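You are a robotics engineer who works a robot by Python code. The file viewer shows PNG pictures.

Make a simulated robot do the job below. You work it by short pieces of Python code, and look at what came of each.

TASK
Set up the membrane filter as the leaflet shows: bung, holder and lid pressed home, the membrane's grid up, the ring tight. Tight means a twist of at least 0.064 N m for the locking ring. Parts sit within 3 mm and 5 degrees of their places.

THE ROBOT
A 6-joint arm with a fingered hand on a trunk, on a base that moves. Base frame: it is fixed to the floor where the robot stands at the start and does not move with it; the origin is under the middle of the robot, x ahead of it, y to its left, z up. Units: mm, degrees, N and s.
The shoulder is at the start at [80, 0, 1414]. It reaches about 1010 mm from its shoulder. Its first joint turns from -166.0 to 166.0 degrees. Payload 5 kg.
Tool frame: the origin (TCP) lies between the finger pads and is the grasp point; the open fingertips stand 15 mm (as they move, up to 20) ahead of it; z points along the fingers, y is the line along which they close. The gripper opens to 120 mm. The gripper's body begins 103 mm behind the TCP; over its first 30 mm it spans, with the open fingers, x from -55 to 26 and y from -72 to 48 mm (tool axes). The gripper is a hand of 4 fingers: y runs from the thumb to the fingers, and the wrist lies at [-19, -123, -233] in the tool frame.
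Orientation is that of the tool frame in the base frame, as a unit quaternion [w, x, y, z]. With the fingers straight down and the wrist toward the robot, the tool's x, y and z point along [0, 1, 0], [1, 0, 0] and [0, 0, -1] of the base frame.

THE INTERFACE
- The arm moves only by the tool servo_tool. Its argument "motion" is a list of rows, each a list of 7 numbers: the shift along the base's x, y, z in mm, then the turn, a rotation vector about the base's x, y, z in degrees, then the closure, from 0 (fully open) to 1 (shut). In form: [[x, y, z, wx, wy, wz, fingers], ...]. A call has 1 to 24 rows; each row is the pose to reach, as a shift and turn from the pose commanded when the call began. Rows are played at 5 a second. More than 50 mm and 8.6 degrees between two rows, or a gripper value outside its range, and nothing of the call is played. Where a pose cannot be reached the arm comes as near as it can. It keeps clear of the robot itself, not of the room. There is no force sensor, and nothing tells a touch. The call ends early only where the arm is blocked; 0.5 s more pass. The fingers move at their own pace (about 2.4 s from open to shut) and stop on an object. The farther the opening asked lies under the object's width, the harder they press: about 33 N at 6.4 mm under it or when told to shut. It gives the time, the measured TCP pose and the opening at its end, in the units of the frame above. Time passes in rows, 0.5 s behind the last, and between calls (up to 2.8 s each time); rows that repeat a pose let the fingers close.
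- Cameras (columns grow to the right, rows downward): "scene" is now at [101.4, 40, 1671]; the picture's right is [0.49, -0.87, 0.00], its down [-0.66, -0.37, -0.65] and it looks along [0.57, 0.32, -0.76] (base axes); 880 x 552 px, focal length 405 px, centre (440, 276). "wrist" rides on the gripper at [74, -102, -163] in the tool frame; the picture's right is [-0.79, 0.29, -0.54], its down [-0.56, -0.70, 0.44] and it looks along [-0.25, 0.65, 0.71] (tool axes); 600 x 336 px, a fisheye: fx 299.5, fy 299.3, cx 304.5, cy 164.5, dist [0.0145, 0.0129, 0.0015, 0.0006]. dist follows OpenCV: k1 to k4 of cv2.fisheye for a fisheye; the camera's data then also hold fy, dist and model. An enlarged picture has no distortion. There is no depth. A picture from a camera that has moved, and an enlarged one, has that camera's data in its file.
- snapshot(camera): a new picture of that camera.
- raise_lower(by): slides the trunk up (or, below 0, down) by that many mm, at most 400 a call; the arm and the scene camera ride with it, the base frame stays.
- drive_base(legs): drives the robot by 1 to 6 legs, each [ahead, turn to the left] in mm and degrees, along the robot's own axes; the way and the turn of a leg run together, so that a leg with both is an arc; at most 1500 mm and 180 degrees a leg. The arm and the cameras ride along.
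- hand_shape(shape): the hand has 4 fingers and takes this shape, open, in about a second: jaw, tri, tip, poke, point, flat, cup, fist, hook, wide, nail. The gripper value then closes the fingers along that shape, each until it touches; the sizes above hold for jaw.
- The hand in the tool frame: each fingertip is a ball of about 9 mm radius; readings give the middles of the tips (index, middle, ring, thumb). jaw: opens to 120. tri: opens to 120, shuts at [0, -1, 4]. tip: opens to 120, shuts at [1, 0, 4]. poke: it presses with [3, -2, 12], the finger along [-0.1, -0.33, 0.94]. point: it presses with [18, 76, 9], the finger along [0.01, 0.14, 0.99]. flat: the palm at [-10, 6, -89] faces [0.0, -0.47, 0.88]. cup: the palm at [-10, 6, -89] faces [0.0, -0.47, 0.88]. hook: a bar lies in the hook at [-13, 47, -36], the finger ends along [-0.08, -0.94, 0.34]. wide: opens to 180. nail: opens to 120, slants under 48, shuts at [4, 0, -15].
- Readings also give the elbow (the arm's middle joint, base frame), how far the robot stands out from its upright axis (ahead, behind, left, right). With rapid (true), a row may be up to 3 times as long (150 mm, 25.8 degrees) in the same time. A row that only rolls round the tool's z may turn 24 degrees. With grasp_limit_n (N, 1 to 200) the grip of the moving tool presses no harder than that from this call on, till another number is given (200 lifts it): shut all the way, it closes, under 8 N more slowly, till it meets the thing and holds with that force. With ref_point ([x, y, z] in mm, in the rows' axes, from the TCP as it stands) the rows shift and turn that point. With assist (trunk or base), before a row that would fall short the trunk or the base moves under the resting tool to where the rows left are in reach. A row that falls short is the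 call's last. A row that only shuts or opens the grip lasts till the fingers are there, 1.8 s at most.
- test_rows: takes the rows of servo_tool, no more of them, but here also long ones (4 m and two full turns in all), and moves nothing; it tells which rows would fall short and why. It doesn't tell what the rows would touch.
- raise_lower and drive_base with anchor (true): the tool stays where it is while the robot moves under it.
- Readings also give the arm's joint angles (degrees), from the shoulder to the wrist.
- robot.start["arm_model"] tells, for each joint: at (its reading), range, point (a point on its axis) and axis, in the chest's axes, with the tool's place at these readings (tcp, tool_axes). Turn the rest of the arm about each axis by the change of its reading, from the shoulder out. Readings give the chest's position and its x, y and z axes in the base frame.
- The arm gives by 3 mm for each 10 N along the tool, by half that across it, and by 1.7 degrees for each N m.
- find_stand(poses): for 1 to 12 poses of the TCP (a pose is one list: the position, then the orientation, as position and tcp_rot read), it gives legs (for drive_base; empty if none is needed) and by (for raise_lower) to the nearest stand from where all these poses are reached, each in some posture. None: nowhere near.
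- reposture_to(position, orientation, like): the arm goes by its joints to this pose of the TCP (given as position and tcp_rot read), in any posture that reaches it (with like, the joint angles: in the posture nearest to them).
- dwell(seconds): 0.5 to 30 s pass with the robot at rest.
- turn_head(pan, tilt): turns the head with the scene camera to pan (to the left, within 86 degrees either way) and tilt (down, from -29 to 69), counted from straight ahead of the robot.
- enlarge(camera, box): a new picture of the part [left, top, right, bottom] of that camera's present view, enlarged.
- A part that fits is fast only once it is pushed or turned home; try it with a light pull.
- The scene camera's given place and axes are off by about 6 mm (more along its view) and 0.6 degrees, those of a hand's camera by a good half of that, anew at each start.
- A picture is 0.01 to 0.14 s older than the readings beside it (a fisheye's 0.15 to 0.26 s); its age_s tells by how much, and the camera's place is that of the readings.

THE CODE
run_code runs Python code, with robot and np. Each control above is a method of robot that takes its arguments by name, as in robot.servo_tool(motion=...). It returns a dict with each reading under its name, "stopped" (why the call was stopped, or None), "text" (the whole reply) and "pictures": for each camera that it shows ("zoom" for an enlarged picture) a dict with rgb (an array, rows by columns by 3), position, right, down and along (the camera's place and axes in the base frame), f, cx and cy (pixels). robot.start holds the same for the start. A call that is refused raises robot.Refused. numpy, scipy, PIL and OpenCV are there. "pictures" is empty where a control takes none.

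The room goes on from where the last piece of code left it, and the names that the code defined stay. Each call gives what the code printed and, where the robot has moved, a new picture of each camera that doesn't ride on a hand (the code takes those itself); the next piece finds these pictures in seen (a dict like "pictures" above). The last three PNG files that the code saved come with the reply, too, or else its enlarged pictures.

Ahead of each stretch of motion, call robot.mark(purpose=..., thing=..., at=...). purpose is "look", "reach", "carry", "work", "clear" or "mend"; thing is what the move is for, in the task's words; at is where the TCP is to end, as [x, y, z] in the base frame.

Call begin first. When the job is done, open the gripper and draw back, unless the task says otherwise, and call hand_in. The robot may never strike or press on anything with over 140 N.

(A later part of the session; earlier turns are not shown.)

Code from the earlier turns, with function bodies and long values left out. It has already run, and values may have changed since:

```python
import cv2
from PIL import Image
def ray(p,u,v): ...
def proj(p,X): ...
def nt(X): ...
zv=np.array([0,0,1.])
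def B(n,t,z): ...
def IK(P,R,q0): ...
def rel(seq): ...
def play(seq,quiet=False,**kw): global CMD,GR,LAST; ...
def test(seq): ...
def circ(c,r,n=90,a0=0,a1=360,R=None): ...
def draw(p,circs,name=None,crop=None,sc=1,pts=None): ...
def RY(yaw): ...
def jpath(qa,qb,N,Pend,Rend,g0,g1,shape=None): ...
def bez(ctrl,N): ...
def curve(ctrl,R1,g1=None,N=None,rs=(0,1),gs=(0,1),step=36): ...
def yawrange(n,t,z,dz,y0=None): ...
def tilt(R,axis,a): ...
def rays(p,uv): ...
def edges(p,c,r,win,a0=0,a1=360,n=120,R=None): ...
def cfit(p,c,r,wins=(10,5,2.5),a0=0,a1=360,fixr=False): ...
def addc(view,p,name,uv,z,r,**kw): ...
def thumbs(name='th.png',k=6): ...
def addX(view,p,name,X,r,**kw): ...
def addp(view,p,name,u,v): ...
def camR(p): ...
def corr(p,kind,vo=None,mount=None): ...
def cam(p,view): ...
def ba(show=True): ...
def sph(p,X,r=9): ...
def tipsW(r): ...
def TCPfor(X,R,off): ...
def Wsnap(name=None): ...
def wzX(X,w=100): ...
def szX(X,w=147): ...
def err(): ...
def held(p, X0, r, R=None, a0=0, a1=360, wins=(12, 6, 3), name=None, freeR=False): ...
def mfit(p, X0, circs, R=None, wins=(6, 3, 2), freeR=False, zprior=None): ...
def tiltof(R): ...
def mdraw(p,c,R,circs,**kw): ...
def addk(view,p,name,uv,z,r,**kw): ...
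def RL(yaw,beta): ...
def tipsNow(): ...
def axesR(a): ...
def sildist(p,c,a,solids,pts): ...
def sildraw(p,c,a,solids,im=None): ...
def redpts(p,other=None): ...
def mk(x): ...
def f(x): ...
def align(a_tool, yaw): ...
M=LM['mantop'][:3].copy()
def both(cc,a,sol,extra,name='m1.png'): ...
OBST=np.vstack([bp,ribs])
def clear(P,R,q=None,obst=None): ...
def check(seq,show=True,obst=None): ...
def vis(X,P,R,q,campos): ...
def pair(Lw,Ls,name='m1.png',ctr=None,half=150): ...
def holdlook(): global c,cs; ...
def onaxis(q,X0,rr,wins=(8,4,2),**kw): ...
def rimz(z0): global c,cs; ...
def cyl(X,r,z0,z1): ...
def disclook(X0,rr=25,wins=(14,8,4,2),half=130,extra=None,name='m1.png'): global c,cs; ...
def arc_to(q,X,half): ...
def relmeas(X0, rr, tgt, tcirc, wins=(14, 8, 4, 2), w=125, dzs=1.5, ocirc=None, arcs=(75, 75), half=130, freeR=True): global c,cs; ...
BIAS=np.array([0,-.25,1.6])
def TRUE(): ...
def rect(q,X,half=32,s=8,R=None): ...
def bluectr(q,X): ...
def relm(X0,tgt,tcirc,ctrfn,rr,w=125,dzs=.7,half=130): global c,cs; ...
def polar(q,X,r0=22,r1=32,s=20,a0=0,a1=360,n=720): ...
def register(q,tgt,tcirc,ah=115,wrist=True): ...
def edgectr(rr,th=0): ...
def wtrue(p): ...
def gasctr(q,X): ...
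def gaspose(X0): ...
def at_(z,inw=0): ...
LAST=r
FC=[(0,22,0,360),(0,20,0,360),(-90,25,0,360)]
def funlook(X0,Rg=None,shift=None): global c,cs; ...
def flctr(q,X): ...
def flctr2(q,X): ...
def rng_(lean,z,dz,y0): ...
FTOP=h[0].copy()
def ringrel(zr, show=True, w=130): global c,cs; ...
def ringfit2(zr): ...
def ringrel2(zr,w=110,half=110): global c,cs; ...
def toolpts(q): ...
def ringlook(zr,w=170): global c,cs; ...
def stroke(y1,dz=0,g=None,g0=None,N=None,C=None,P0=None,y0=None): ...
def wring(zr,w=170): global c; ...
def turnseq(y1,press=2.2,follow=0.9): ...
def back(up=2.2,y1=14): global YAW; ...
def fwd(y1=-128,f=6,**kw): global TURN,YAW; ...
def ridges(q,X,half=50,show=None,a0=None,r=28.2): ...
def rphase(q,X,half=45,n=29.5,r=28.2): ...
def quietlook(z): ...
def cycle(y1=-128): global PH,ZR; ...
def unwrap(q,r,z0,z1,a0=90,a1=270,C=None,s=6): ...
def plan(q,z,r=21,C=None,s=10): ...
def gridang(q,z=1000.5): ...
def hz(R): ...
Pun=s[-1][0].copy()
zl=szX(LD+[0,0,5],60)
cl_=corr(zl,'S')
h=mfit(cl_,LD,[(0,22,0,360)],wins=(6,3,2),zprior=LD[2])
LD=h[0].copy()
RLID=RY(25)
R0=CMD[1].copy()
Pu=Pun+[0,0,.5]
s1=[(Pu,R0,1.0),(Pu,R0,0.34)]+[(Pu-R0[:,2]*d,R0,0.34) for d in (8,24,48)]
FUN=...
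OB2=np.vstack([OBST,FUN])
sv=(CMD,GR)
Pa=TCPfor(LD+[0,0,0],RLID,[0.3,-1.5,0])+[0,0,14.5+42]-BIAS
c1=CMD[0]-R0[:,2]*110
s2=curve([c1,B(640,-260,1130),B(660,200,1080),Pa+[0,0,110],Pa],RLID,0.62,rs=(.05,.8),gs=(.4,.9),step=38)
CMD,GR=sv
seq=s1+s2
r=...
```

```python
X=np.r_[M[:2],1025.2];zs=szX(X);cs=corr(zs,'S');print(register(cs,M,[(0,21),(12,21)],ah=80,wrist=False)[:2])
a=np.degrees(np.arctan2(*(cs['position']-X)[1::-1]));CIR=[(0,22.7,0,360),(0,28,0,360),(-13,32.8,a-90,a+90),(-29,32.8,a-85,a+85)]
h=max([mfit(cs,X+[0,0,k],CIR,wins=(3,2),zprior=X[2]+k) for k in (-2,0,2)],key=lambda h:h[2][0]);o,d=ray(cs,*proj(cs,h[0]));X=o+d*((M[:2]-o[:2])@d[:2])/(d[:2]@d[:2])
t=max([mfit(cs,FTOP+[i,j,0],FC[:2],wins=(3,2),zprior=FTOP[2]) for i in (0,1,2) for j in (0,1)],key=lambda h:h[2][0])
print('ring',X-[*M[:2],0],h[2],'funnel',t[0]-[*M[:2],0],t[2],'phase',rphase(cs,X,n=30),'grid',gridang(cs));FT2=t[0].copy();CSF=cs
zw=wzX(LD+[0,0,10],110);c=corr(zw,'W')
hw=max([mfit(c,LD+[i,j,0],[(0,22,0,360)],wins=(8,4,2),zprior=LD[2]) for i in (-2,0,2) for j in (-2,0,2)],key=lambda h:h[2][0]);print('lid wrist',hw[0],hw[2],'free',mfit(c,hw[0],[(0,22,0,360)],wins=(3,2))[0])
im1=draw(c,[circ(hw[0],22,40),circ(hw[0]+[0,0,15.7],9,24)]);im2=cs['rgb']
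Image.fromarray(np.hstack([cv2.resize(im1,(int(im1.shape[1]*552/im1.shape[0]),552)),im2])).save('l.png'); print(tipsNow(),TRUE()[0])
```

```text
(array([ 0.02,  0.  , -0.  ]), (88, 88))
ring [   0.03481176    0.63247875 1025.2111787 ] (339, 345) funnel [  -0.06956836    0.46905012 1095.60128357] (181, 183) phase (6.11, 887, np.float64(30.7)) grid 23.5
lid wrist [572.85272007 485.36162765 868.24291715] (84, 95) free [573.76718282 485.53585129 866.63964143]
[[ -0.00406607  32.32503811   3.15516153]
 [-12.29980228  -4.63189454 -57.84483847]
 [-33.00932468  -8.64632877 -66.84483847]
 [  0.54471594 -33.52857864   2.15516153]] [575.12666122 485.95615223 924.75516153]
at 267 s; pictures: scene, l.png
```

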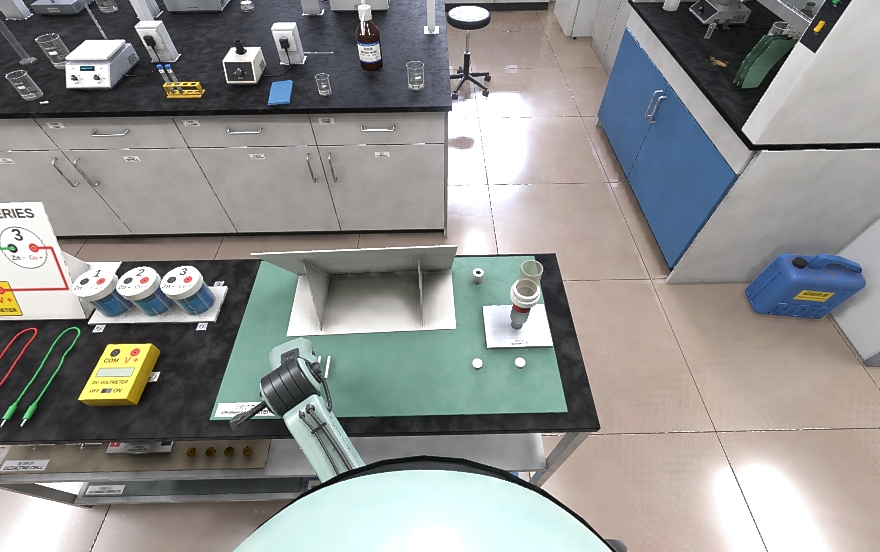

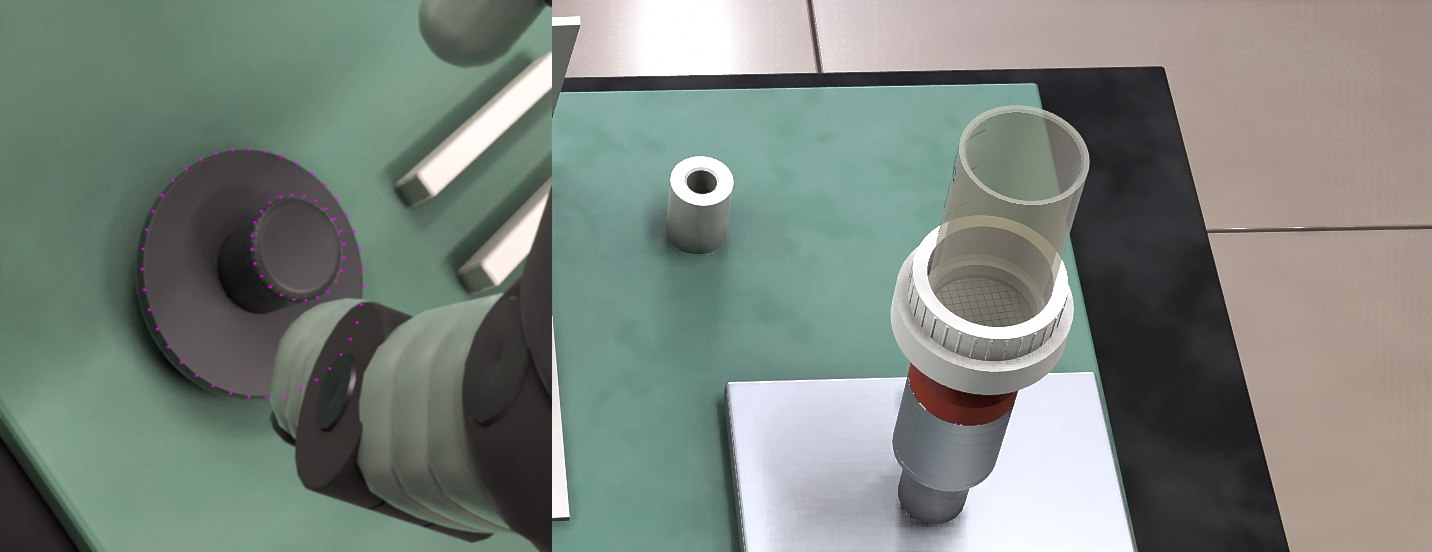

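```python
Pg=CMD[0]+[-0.1,0.5,-42];R=CMD[1]
seq=[(Pg+[0,0,dz],R,g) for dz,g in ((28,.66),(13,.70),(4,.72),(0,.74),(0,.74))]+[(Pg,R,1.0)]
r=play(seq,grasp_limit_n=6)
```

```text
t 269.2 pos [575.5 487.4 881.9] err [0.5 0.7 0.7] rot err [ 0.06 -0.15 -0.05] w 18.5 tips [[1.4, 17.8, 5.3], [-11.4, -4.9, -62.3], [-33.2, -7.9, -72.6], [0.5, -22.0, 4.9]] q [-37.5, -3.1, 0.0, 104.8, -8.0, -65.3, 13.0] chest [212.5, 75.2, 1493.2]
at 269 s; pictures: scene
```

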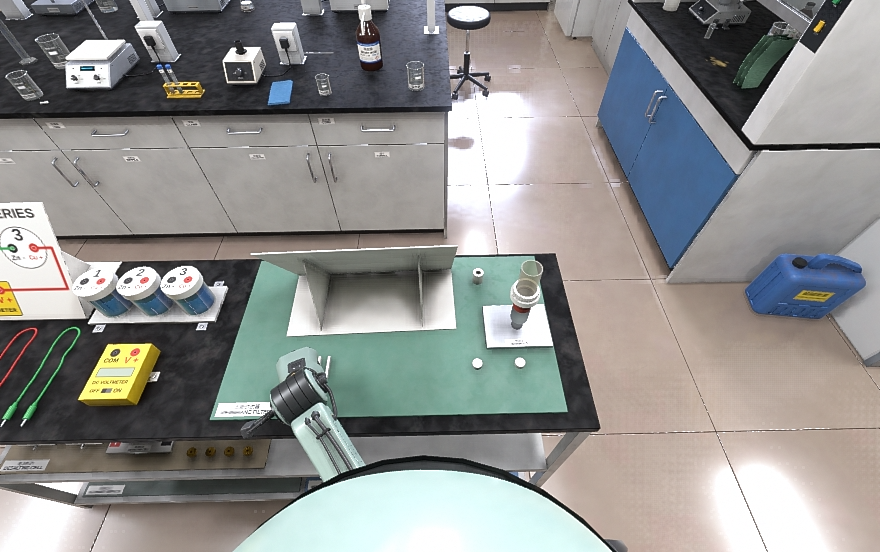

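```python
def lidrel(X0,w=120,name='l.png'):
    global c
    zw=wzX(X0+[0,0,5],w);c=wtrue(zw);P_,R_=TRUE()
    hw=max([mfit(c,X0+[i,j,0],[(0,22,0,360)],wins=(8,4,2),zprior=X0[2]) for i in (-2,0,2) for j in (-2,0,2)],key=lambda h:h[2][0])
    hf=mfit(c,hw[0],[(0,22,0,360)],wins=(3,2),freeR=True,zprior=X0[2]);hz_=mfit(c,hw[0],[(0,22,0,360)],wins=(3,2))
    print('lid',hw[0].round(2),hw[2],'tool',((hw[0]-P_)@R_).round(2),'tilt',tiltof(hf[1]),hf[2],'free z',hz_[0].round(2))
    draw(c,[circ(hw[0],22,40),circ(hw[0]+[0,0,15.7],9,24)],name=name);return hw[0]
XL=lidrel(LD);print(tipsNow(),LAST['width'])
```

```text
lid [574.67 485.86 868.26] (69, 72) tool [-0.2  -0.67 14.5 ] tilt [-0.12  0.26] (68, 71) free z [574.4  485.77 868.65]
[[  1.00480661  17.13154687   3.15516153]
 [-10.64940008  -5.6978085  -63.84483847]
 [-32.70752725  -8.23533205 -73.84483847]
 [  0.62128165 -22.48982247   3.15516153]] 18.5
at 269 s; pictures: scene, l.png
```

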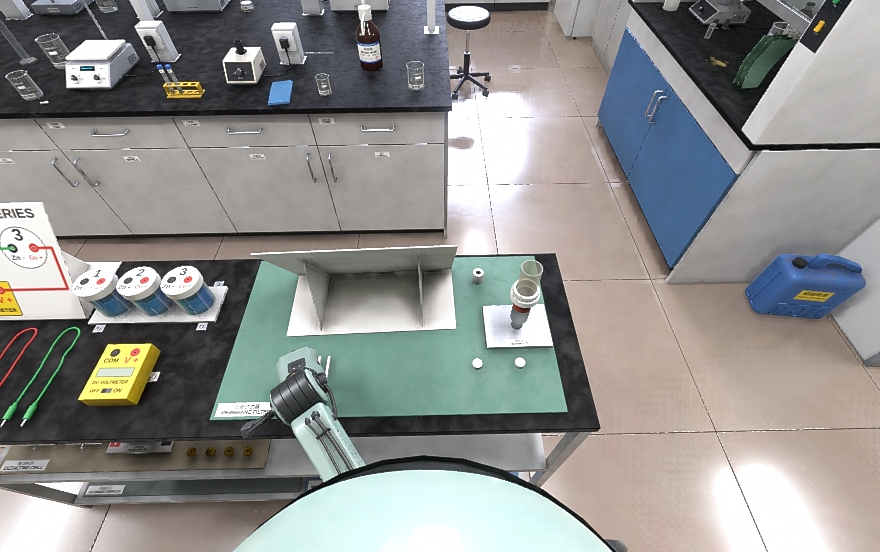

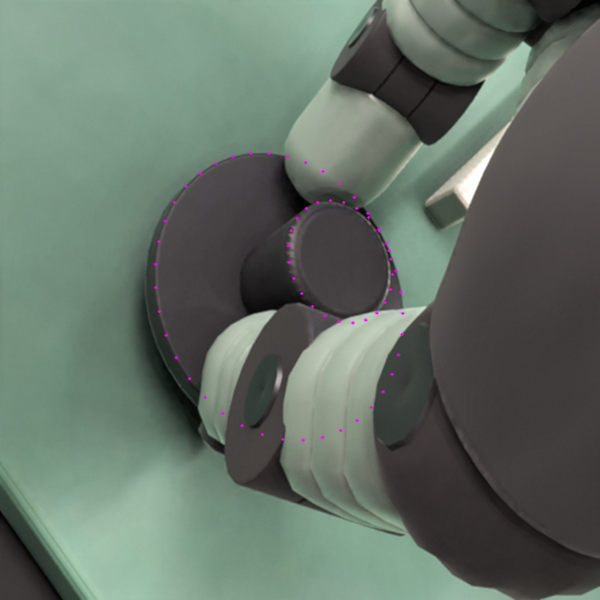

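```python
OL=np.array([-0.2,-0.8,14.5]);R=CMD[1]
FTOP=FT2.copy();Ph=TCPfor(FTOP+[0,0,10.3+6],R,OL)-BIAS
robot.mark(purpose='carry',thing='lid',at=(Ph-[0,0,13]).round(1).tolist())
P0=CMD[0].copy();r=play([(P0+[0,0,dz],R,1.0) for dz in (5,15,30)])
XL=lidrel(TRUE()[0]+R@OL)
seq=curve([CMD[0]+[0,0,150],B(700,60,1170),B(800,-190,1190),Ph+[0,0,55],Ph],R,step=36)
print(len(seq));ok,cl=check(seq,obst=OB2);test(seq)
```

```text
t 270.2 pos [573.8 485.6 911.5] err [-1.2 -1.1  0.3] rot err [ 0.12 -0.3  -0.05] w 18.5 tips [[1.4, 17.8, 5.3], [-10.5, -2.6, -69.2], [-32.7, -4.3, -77.7], [0.5, -22.0, 4.9]] q [-37.5, -2.7, 0.0, 109.4, -7.8, -70.2, 12.4] chest [212.4, 75.4, 1493.2]
lid [574.87 485.65 898.26] (58, 61) tool [-0.49 -0.66 14.49] tilt [-0.28  1.01] (66, 70) free z [574.43 485.54 898.91]
19
[694. 291. 932.] [-37.  -2. 112.  -7. -74.  12.] e 0.0 clear 135 9 step 21 0.0 1.0
[695. 284. 956.] [-36.  -2. 116.  -7. -78.  10.] e 0.0 clear 144 9 step 25 0.0 1.0
[696. 271. 982.] [-35.  -1. 120.  -6. -82.   8.] e 0.0 clear 136 7 step 29 0.0 1.0
[ 697.  252. 1008.] [-32.  -1. 124.  -4. -87.   5.] e 0.0 clear 127 9 step 32 0.0 1.0
[ 701.  227. 1033.] [-28.  -0. 129.  -1. -91.   2.] e 0.0 clear 116 9 step 35 0.0 1.0
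[ 705.  198. 1056.] [-23.   1. 132.   2. -96.  -2.] e 0.0 clear 108 9 step 38 0.0 1.0
[ 711.  164. 1078.] [ -17.    2.  135.    5. -101.   -6.] e 0.0 clear 103 9 step 40 0.0 1.0
[ 718.  128. 1097.] [ -10.    5.  137.   10. -105.  -10.] e 0.0 clear 99 9 step 42 0.0 1.0
[ 727.   89. 1115.] [  -3.    7.  137.   14. -109.  -14.] e 0.0 clear 97 9 step 43 0.0 1.0
[ 738.   50. 1130.] [   4.   10.  137.   19. -113.  -17.] e 0.0 clear 95 10 step 43 0.0 1.0
[ 749.   11. 1142.] [  11.   14.  134.   23. -115.  -20.] e 0.5 clear 90 10 step 43 0.0 1.0
[ 763.  -28. 1153.] [  16.   17.  131.   26. -115.  -23.] e 6.3 clear 84 10 step 42 0.0 1.0
[ 777.  -65. 1161.] [  21.   20.  127.   29. -115.  -26.] e 9.0 clear 79 10 step 40 0.0 1.0
[ 792.  -99. 1166.] [  24.   23.  122.   31. -115.  -29.] e 8.1 clear 77 10 step 38 0.0 1.0
[ 808. -130. 1168.] [  27.   27.  117.   32. -115.  -31.] e 3.7 clear 81 14 step 35 0.0 1.0
[ 825. -158. 1167.] [  29.   30.  112.   32. -114.  -34.] e 0.0 clear 65 14 step 32 0.0 1.0
[ 843. -180. 1161.] [  30.   32.  106.   32. -112.  -36.] e 0.0 clear 53 14 step 29 0.0 1.0
[ 857. -191. 1145.] [  31.   32.  102.   32. -108.  -39.] e 0.0 clear 39 14 step 24 0.0 1.0
[ 862. -193. 1125.] [  30.   31.  100.   31. -106.  -40.] e 0.0 clear 21 13 step 21 0.0 1.0
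ok False worst clearance 21
would fall short: row 12, 13, 14 (row 12: joint 5 at its end (1 is at the shoulder); short by 11.0 mm and 0.0 degrees; another posture of the arm reaches the last pose; with assist the robot looks for a place from which the rows are in reach)
fingertips at the last pose, as now bent (base frame): [[892.0, 86.0, 1121.0], [885.0, 63.0, 1195.0], [898.0, 46.0, 1204.0], [863.0, 59.0, 1122.0]]
at 270 s; pictures: scene, l.png
```

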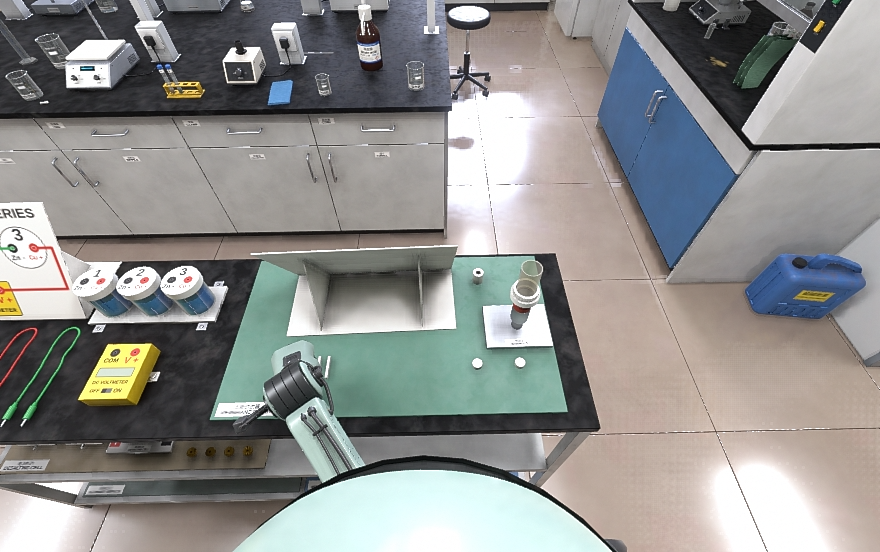

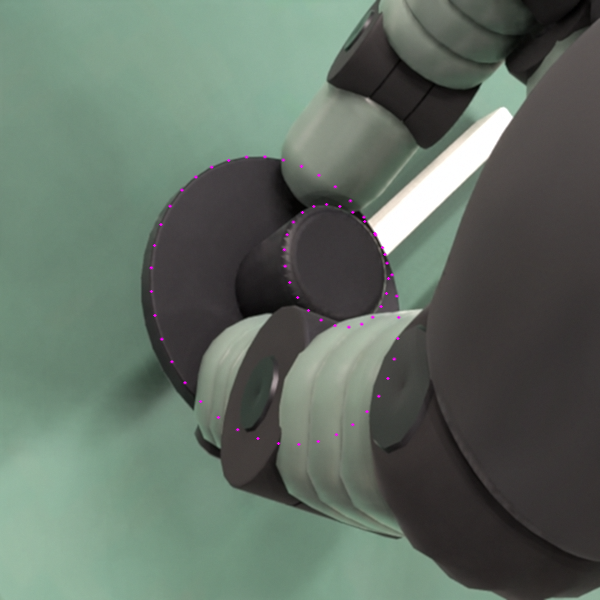

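```python
OL=np.array([-0.35,-0.7,14.5]);Ph=TCPfor(FTOP+[0,0,10.3+6],R,OL)-BIAS
seq=curve([CMD[0]+[0,0,110],B(700,40,1085),B(770,-180,1150),Ph+[0,0,42],Ph],R,step=34)
ok,cl=check(seq,obst=OB2);t_=robot.test_rows(motion=rel(seq))['text'];print(t_)
lc=[np.linalg.norm(np.vstack([circ(P+BIAS+R@OL-[0,0,k],r_,24) for k,r_ in ((3,22),(10.3,20))])[:,None]-FUN[None],axis=2).min().round() for P,_,_ in seq];print(lc)
if ok and t_.startswith('every row') and min(lc[:-1])>14: r=play(seq)
```

```text
[694. 289. 930.] [-37.  -2. 112.  -7. -74.  11.] e 0.0 clear 135 9 step 20 0.0 1.0
[695. 279. 951.] [-36.  -2. 116.  -6. -77.  10.] e 0.0 clear 143 9 step 23 0.0 1.0
[696. 261. 971.] [-33.  -2. 120.  -5. -80.   7.] e 0.0 clear 139 7 step 27 0.0 1.0
[698. 237. 990.] [-29.  -3. 123.  -2. -84.   4.] e 0.0 clear 132 7 step 30 0.0 1.0
[ 701.  209. 1008.] [-25.  -3. 127.   0. -87.  -0.] e 0.0 clear 125 9 step 33 0.0 1.0
[ 705.  178. 1025.] [-19.  -3. 130.   4. -90.  -5.] e 0.0 clear 115 9 step 36 0.0 1.0
[ 710.  144. 1041.] [-13.  -2. 132.   7. -94.  -9.] e 0.0 clear 107 9 step 38 0.0 1.0
[ 716.  108. 1056.] [ -6.  -1. 134.  11. -98. -14.] e 0.0 clear 99 9 step 39 0.0 1.0
[ 724.   71. 1070.] [   1.    2.  134.   16. -101.  -18.] e 0.0 clear 91 9 step 40 0.0 1.0
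[ 733.   34. 1084.] [   7.    5.  134.   19. -105.  -22.] e 0.0 clear 84 9 step 41 0.0 1.0
[ 744.   -3. 1096.] [  13.    8.  132.   23. -108.  -25.] e 0.0 clear 78 9 step 40 0.0 1.0
[ 756.  -38. 1108.] [  18.   12.  129.   26. -110.  -27.] e 0.0 clear 72 9 step 39 0.0 1.0
[ 769.  -72. 1119.] [  22.   16.  126.   28. -112.  -30.] e 0.0 clear 65 10 step 38 0.0 1.0
[ 783. -103. 1128.] [  25.   19.  122.   30. -112.  -32.] e 0.0 clear 62 10 step 36 0.0 1.0
[ 799. -132. 1136.] [  28.   23.  117.   31. -113.  -34.] e 0.0 clear 62 14 step 33 0.0 1.0
[ 816. -156. 1142.] [  29.   26.  112.   32. -112.  -35.] e 0.0 clear 44 14 step 30 0.0 1.0
[ 834. -176. 1144.] [  30.   29.  107.   32. -110.  -37.] e 0.0 clear 37 14 step 27 0.0 1.0
[ 852. -189. 1141.] [  31.   32.  103.   32. -108.  -39.] e 0.0 clear 34 14 step 23 0.0 1.0
[ 861. -193. 1125.] [  30.   31.  100.   31. -106.  -40.] e 0.0 clear 21 13 step 19 0.0 1.0
ok True worst clearance 21
every row is in reach
fingertips at the last pose, as now bent (base frame): [[892.0, 86.0, 1121.0], [885.0, 63.0, 1195.0], [898.0, 46.0, 1204.0], [863.0, 59.0, 1122.0]]
[np.float64(464.0), np.float64(451.0), np.float64(431.0), np.float64(407.0), np.float64(379.0), np.float64(348.0), np.float64(315.0), np.float64(281.0), np.float64(247.0), np.float64(214.0), np.float64(180.0), np.float64(144.0), np.float64(109.0), np.float64(77.0), np.float64(49.0), np.float64(28.0), np.float64(25.0), np.float64(21.0), np.float64(6.0)]
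t 274.5 pos [ 880.9   73.6 1124.6] err [ 1.2 -0.  -0.2] rot err [0.26 0.01 0.06] w 18.5 tips [[1.4, 17.8, 5.3], [-10.5, -2.6, -69.2], [-32.7, -4.3, -77.7], [-0.4, -20.6, 4.6]] q [30.5, 31.5, 0.0, 99.2, 31.3, -105.3, -40.5] chest [212.6, 75.3, 1493.2]
at 274 s; pictures: scene
```

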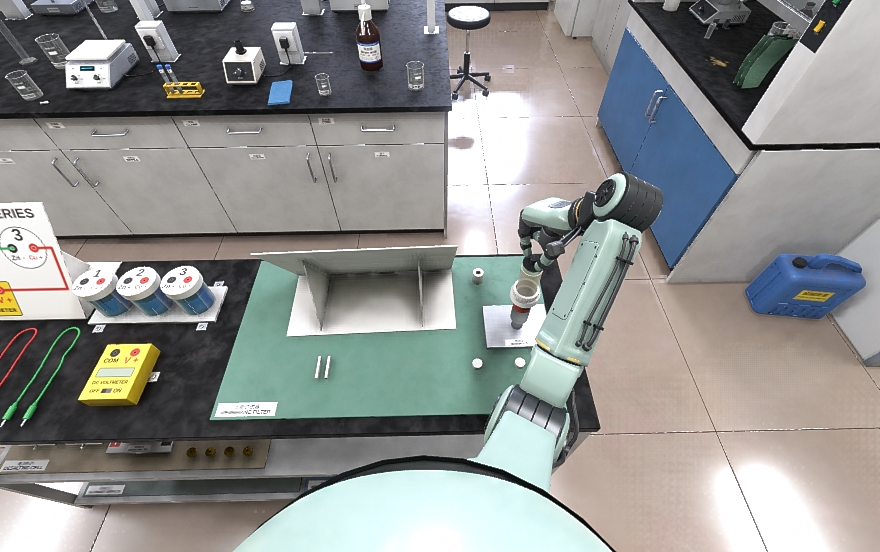

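```python
def lidfun(zl,w=100,ah=70):
    global c,cs
    X0=np.r_[FTOP[:2],zl];z=wzX((X0+FTOP)/2,w);zs=szX((X0+FTOP)/2);c=wtrue(z);cs=corr(zs,'S');A=[];b=[];LL=[]
    G=[[i,j,0] for i in (-3,-1.5,0,1.5,3) for j in (-3,-1.5,0,1.5,3)]
    for nm,q,sg in (('w',c,.1),('s',cs,.15)):
        a=np.degrees(np.arctan2(*(q['position']-X0)[1::-1]))
        h=max([mfit(q,X0+d,[(0,22,0,360),(-3,22,a-80,a+80)],wins=(5,3,2) if nm=='w' else (3,2),zprior=zl) for d in G[::2]],key=lambda h:h[2][0]);X=h[0]
        t=max([mfit(q,FTOP+d,[(0,22,a-100,a+100),(0,20.6,a-90,a+90)],wins=(3,2) if nm=='w' else (1.5,1.2),zprior=FTOP[2]) for d in G],key=lambda h:h[2][0]);F=t[0]
        print(nm,'lid',(X-FTOP).round(2),h[2],'funnel',(F-FTOP).round(2),t[2],'rel',(X-F).round(2))
        d=F-q['position'];d/=np.linalg.norm(d);e1=np.cross(d,zv);e1/=np.linalg.norm(e1);e2=np.cross(d,e1);print('  view',d.round(2))
        A+=[e1/sg,e2/(sg*2)];b+=[e1@(X-F)/sg,e2@(X-F)/(sg*2)];LL.append([(X,22),(X-[0,0,10.3],20),(F,22)])
    A.append(zv/1.5);b.append((zl-FTOP[2])/1.5);A=np.array(A);b=np.array(b);x=np.linalg.lstsq(A,b,rcond=None)[0]
    print('offset',x.round(2),'res',(A@x-b).round(1));pair(*LL,ctr=(X0+FTOP)/2,half=90);return x
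x=lidfun(FTOP[2]+16.3)
```

```text
w lid [-0.65  0.22 16.31] (69, 79) funnel [-1.28  1.41  0.  ] (39, 43) rel [ 0.63 -1.2  16.31]
  view [ 0.54  0.06 -0.84]
s lid [-1.18 -1.6  16.3 ] (76, 91) funnel [0.02 0.03 0.  ] (66, 75) rel [-1.21 -1.63 16.3 ]
  view [ 0.65 -0.04 -0.76]
offset [ 0.3  -1.37 15.97] res [ 1.4  2.4 -2.3 -3.  -0.2]
at 274 s; pictures: m1.png
```

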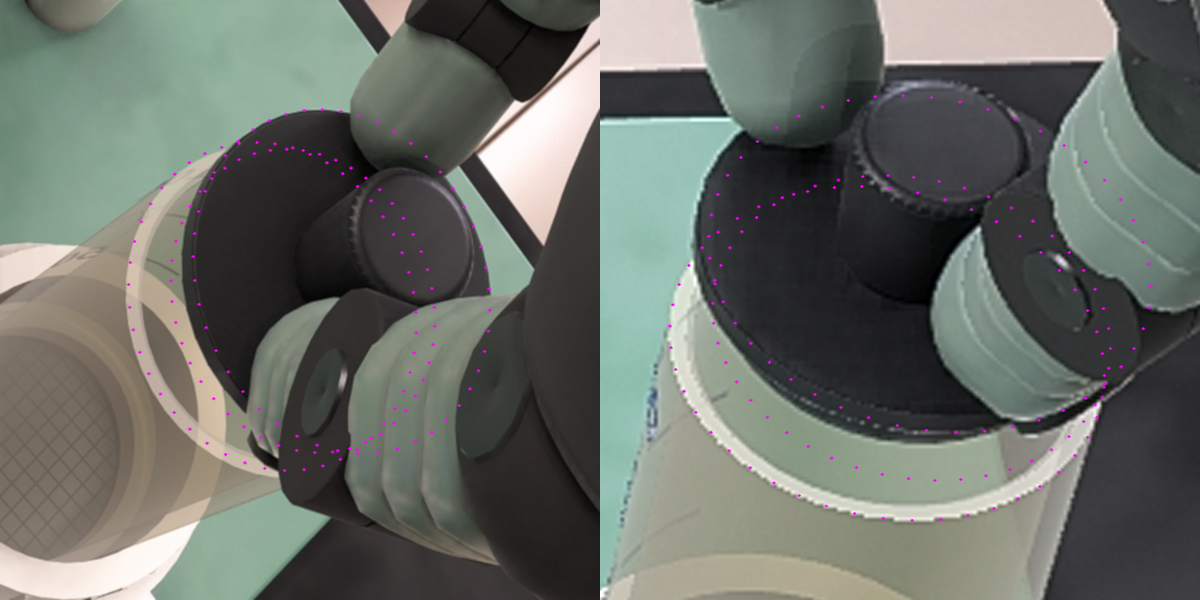

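```python
P0=CMD[0]+[-0.8,1.3,0]
r=play([(P0+[0,0,-dz],R,1.0) for dz in (2,5,7.8)])
```

```text
t 275.3 pos [ 879.6   74.  1117.2] err [ 0.7 -0.9  0.2] rot err [ 0.16 -0.2   0.06] w 18.5 tips [[1.4, 17.8, 5.3], [-10.5, -2.6, -69.2], [-32.7, -4.3, -77.7], [-0.4, -20.6, 4.6]] q [30.5, 30.6, 0.0, 99.5, 31.2, -104.6, -40.9] chest [212.7, 75.0, 1493.2]
at 275 s; pictures: scene
```

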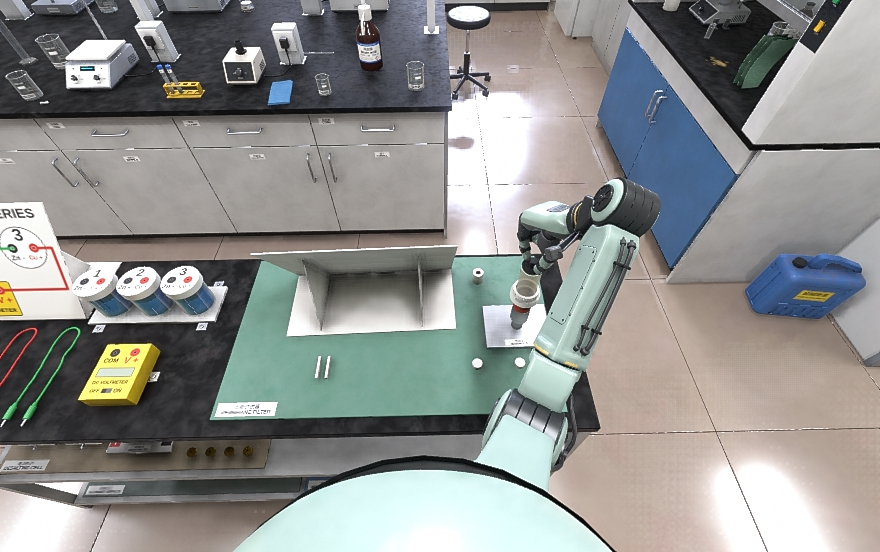

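```python
x=lidfun(FTOP[2]+8.5,w=80);print(CMD[0])
Image.fromarray(np.hstack([cv2.resize(c['rgb'],(600,600)),cv2.resize(cv2.convertScaleAbs(szX(FTOP+[0,0,6],40)['rgb'][:,164:716],alpha=1.3),(600,600))])).save('raw.png')
```

```text
w lid [-1.41  1.45  8.5 ] (65, 82) funnel [-1.6   1.31  0.  ] (45, 46) rel [0.19 0.14 8.5 ]
  view [ 0.56  0.05 -0.83]
s lid [-0.59 -0.23  8.5 ] (84, 95) funnel [0.02 0.04 0.  ] (54, 54) rel [-0.62 -0.27  8.5 ]
  view [ 0.65 -0.04 -0.76]
offset [-0.59 -0.03  9.2 ] res [ 1.   1.3 -1.6 -1.6  0.5]
[ 878.91317508   74.92272745 1117.00128357]
at 275 s; pictures: m1.png, raw.png
```

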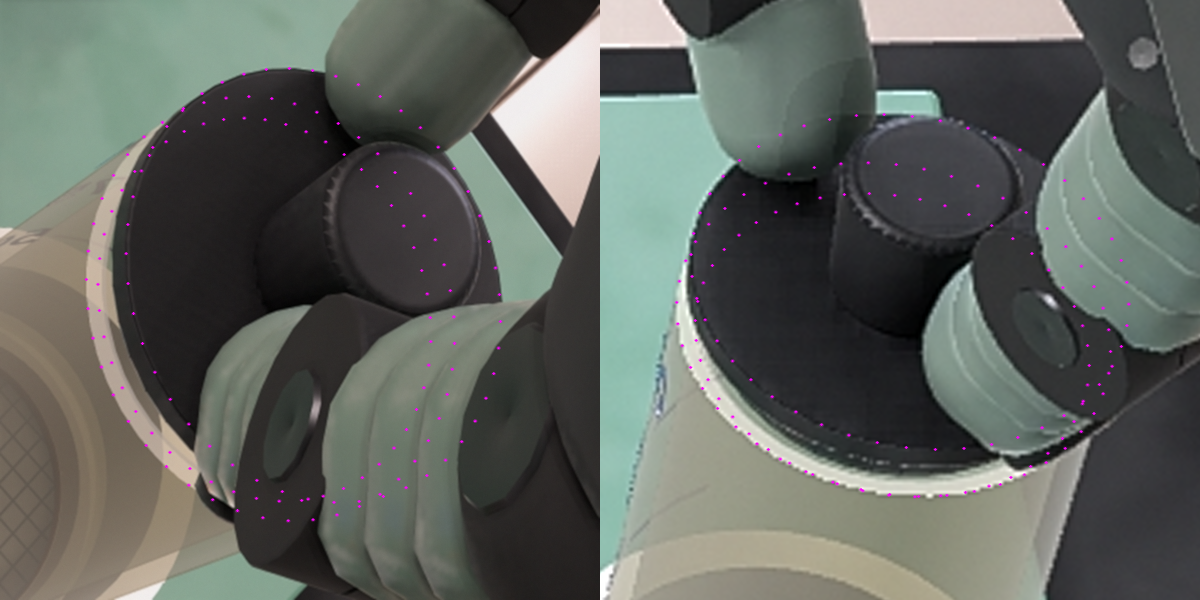

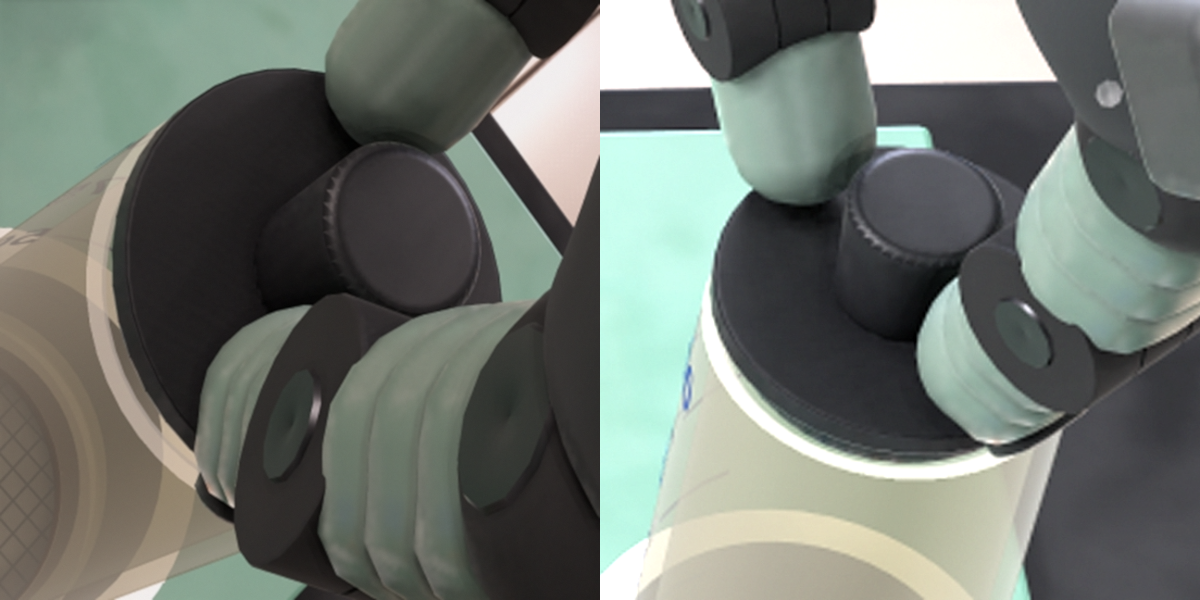

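```python
P0=CMD[0].copy();PL0=P0.copy()
robot.mark(purpose='work',thing='lid',at=(P0-[0,0,6]).round(1).tolist())
r=play([(P0+[0,0,-dz],R,1.0) for dz in (1,3.5,6.5,9.5,12.5)],grasp_limit_n=18)
```

```text
t 276.7 pos [ 878.5   75.  1113.1] err [-0.4  0.1  8.6] rot err [ 0.13 -0.56 -0.05] w 16.7 tips [[1.5, 18.3, 5.4], [-10.5, -2.6, -69.2], [-32.7, -4.3, -77.7], [-0.4, -20.6, 4.6]] q [30.4, 30.0, 0.0, 99.1, 31.0, -103.5, -41.5] chest [211.5, 74.5, 1492.3]
at 277 s; pictures: scene
```

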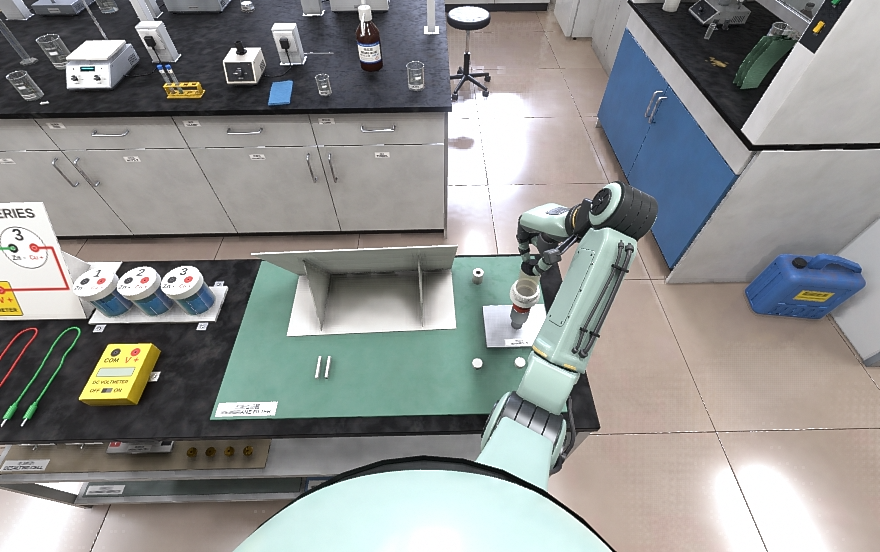

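```python
x=lidfun(FTOP[2]+3,w=80);print(CMD[0])
Image.fromarray(np.hstack([cv2.resize(c['rgb'],(600,600)),cv2.resize(cv2.convertScaleAbs(szX(FTOP+[0,0,6],40)['rgb'][:,164:716],alpha=1.3),(600,600))])).save('raw.png')
```

```text
w lid [-2.87  0.66  3.  ] (42, 49) funnel [-2.75  1.52 -0.  ] (42, 47) rel [-0.12 -0.86  3.  ]
  view [ 0.58  0.06 -0.81]
s lid [0.26 0.78 3.  ] (107, 117) funnel [-1.4   1.38  0.  ] (45, 45) rel [ 1.66 -0.6   3.  ]
  view [ 0.65 -0.03 -0.76]
offset [ 0.21 -0.74  3.29] res [-0.9 -2.2  1.5  3.   0.2]
[ 878.91317508   74.92272745 1104.50128357]
at 277 s; pictures: m1.png, raw.png
```

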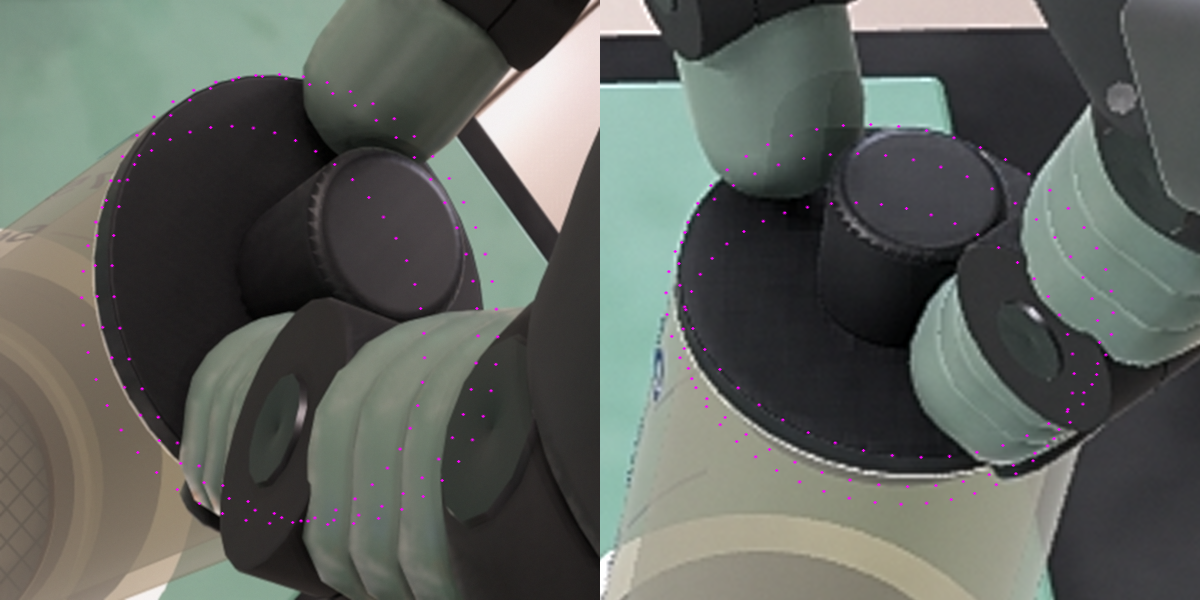

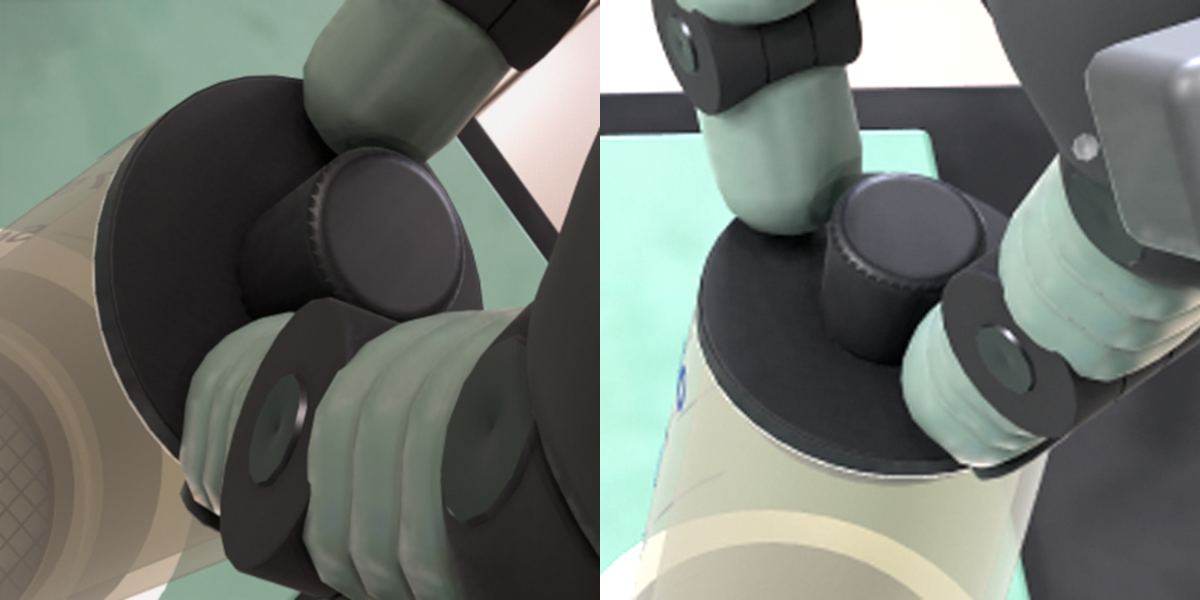

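```python
CW1=c;CS1=cs
P0=CMD[0].copy()
r=play([(P0+[0,0,-dz],R,1.0) for dz in (2,4)])
```

```text
t 277.4 pos [ 878.2   73.7 1112.2] err [-0.7 -1.2 11.7] rot err [ 0.08 -0.66  0.06] w 16.4 tips [[1.5, 18.3, 5.4], [-10.5, -2.6, -69.2], [-32.7, -4.3, -77.7], [-0.8, -20.9, 2.9]] q [30.4, 29.9, 0.0, 99.0, 31.0, -103.2, -41.7] chest [210.0, 75.0, 1492.2]
at 277 s; pictures: scene
```

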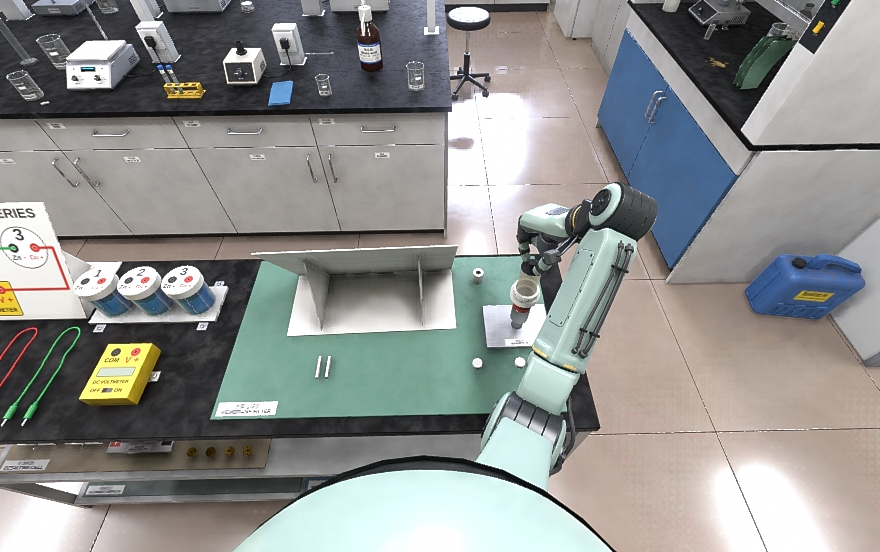

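```python
x=lidfun(FTOP[2]+4,w=80);print(CMD[0])
Image.fromarray(np.hstack([cv2.resize(c['rgb'],(600,600)),cv2.resize(cv2.convertScaleAbs(szX(FTOP+[0,0,6],40)['rgb'][:,164:716],alpha=1.3),(600,600))])).save('raw.png')
```

```text
w lid [-3.25  0.47  4.  ] (32, 34) funnel [-2.88  1.63  0.  ] (27, 30) rel [-0.37 -1.16  4.  ]
  view [ 0.59  0.06 -0.81]
s lid [-0.84  0.75  4.  ] (106, 118) funnel [-1.36  1.38  0.  ] (54, 55) rel [ 0.52 -0.63  4.  ]
  view [ 0.65 -0.03 -0.76]
offset [ 1.04 -0.92  2.57] res [-1.1 -1.5  1.7  1.8 -1. ]
[ 878.91317508   74.92272745 1100.50128357]
at 277 s; pictures: m1.png, raw.png
```

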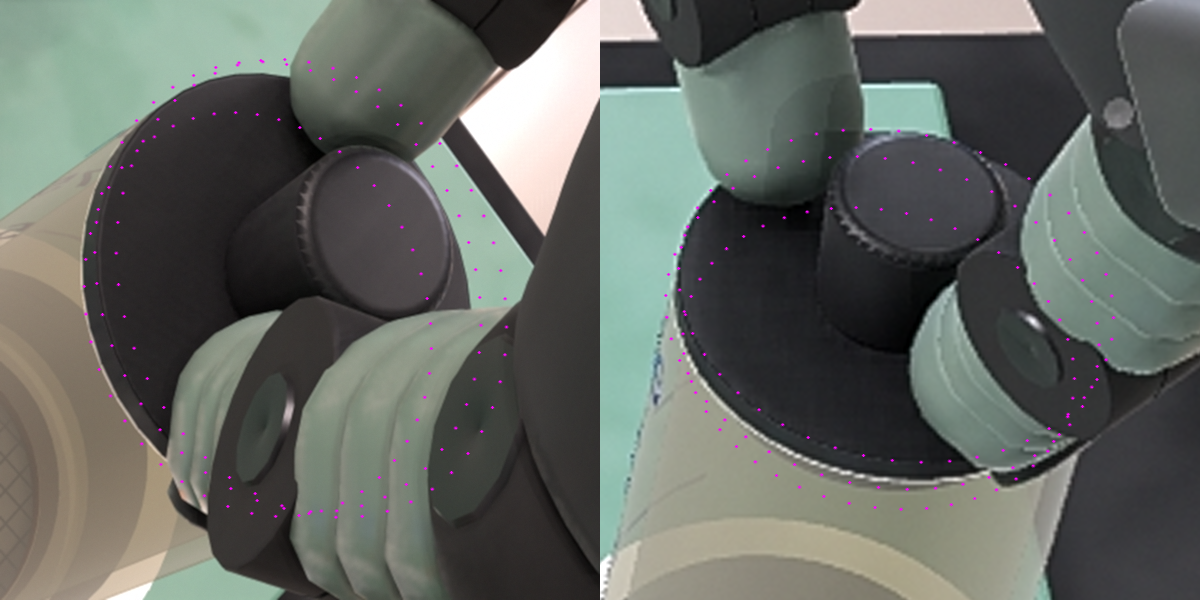

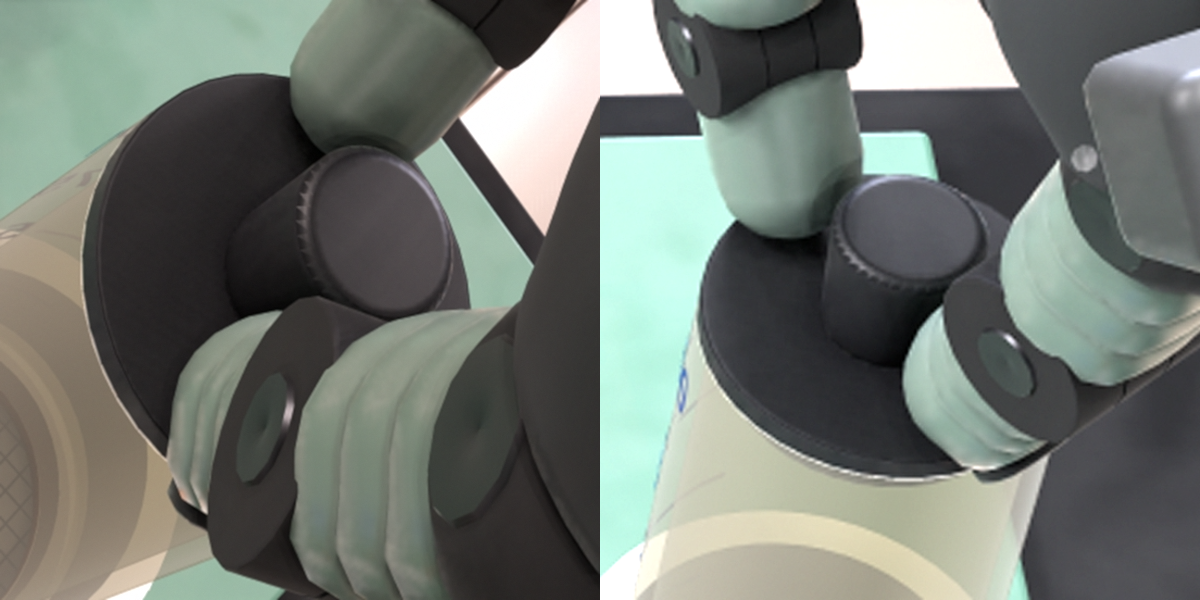

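```python
P0=CMD[0].copy()
r=play([(P0+[0,0,dz],R,1.0) for dz in (4,8,11)])
P0=CMD[0].copy()
r=play([(P0+[0,0,dz],R,1.0) for dz in (0.3,1.5,3.5,6)],grasp_limit_n=2)
```

```text
t 278.2 pos [ 879.8   74.2 1111.5] err [ 0.9 -0.7 -0. ] rot err [ 0.16 -0.2   0.06] w 16.6 tips [[1.5, 18.3, 5.4], [-10.5, -2.6, -69.2], [-32.7, -4.3, -77.7], [-0.8, -20.9, 2.9]] q [30.4, 30.3, 0.0, 99.0, 31.1, -104.0, -41.2] chest [212.2, 74.0, 1491.4]
t 279.5 pos [ 879.5   75.5 1117. ] err [ 0.6  0.6 -0.5] rot err [ 0.16 -0.2   0.06] w 15.7 tips [[1.8, 14.8, 5.6], [-10.4, -4.0, -64.5], [-32.5, -7.3, -72.6], [0.2, -19.0, 3.1]] q [30.4, 30.6, 0.0, 99.5, 31.1, -104.6, -40.8] chest [212.4, 73.9, 1491.6]
at 279 s; pictures: scene
```

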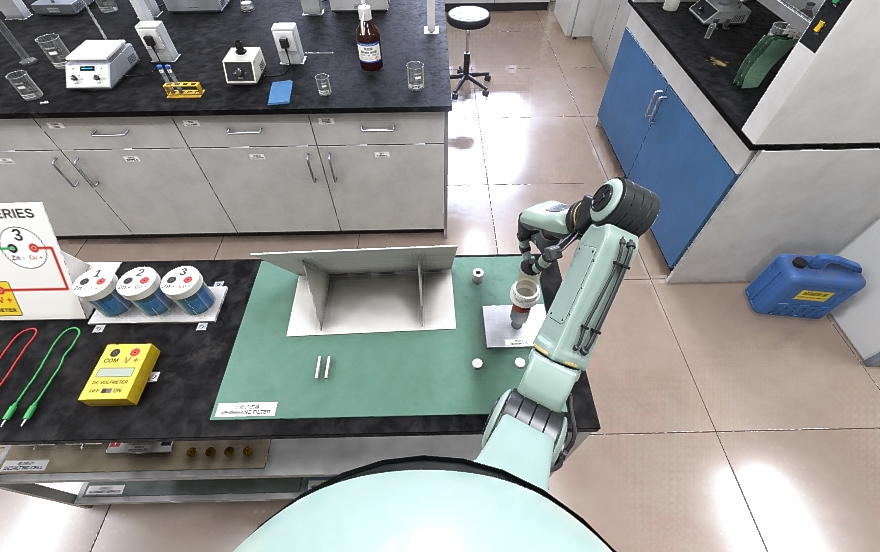

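```python
x=lidfun(FTOP[2]+4,w=80);print(CMD[0])
Image.fromarray(np.hstack([cv2.resize(c['rgb'],(600,600)),cv2.resize(cv2.convertScaleAbs(szX(FTOP+[0,0,6],40)['rgb'][:,164:716],alpha=1.3),(600,600))])).save('raw.png')
```

```text
w lid [-0.09  2.65  4.  ] (75, 91) funnel [0.14 2.95 0.  ] (31, 33) rel [-0.23 -0.3   4.  ]
  view [ 0.56  0.06 -0.83]
s lid [0.96 2.13 4.  ] (115, 129) funnel [0.45 2.92 0.  ] (55, 56) rel [ 0.51 -0.79  4.  ]
  view [ 0.65 -0.03 -0.76]
offset [-1.74 -0.53  6.3 ] res [ 0.7 -0.2 -1.   0.7  1.5]
[ 878.91317508   74.92272745 1117.50128357]
at 279 s; pictures: m1.png, raw.png
```

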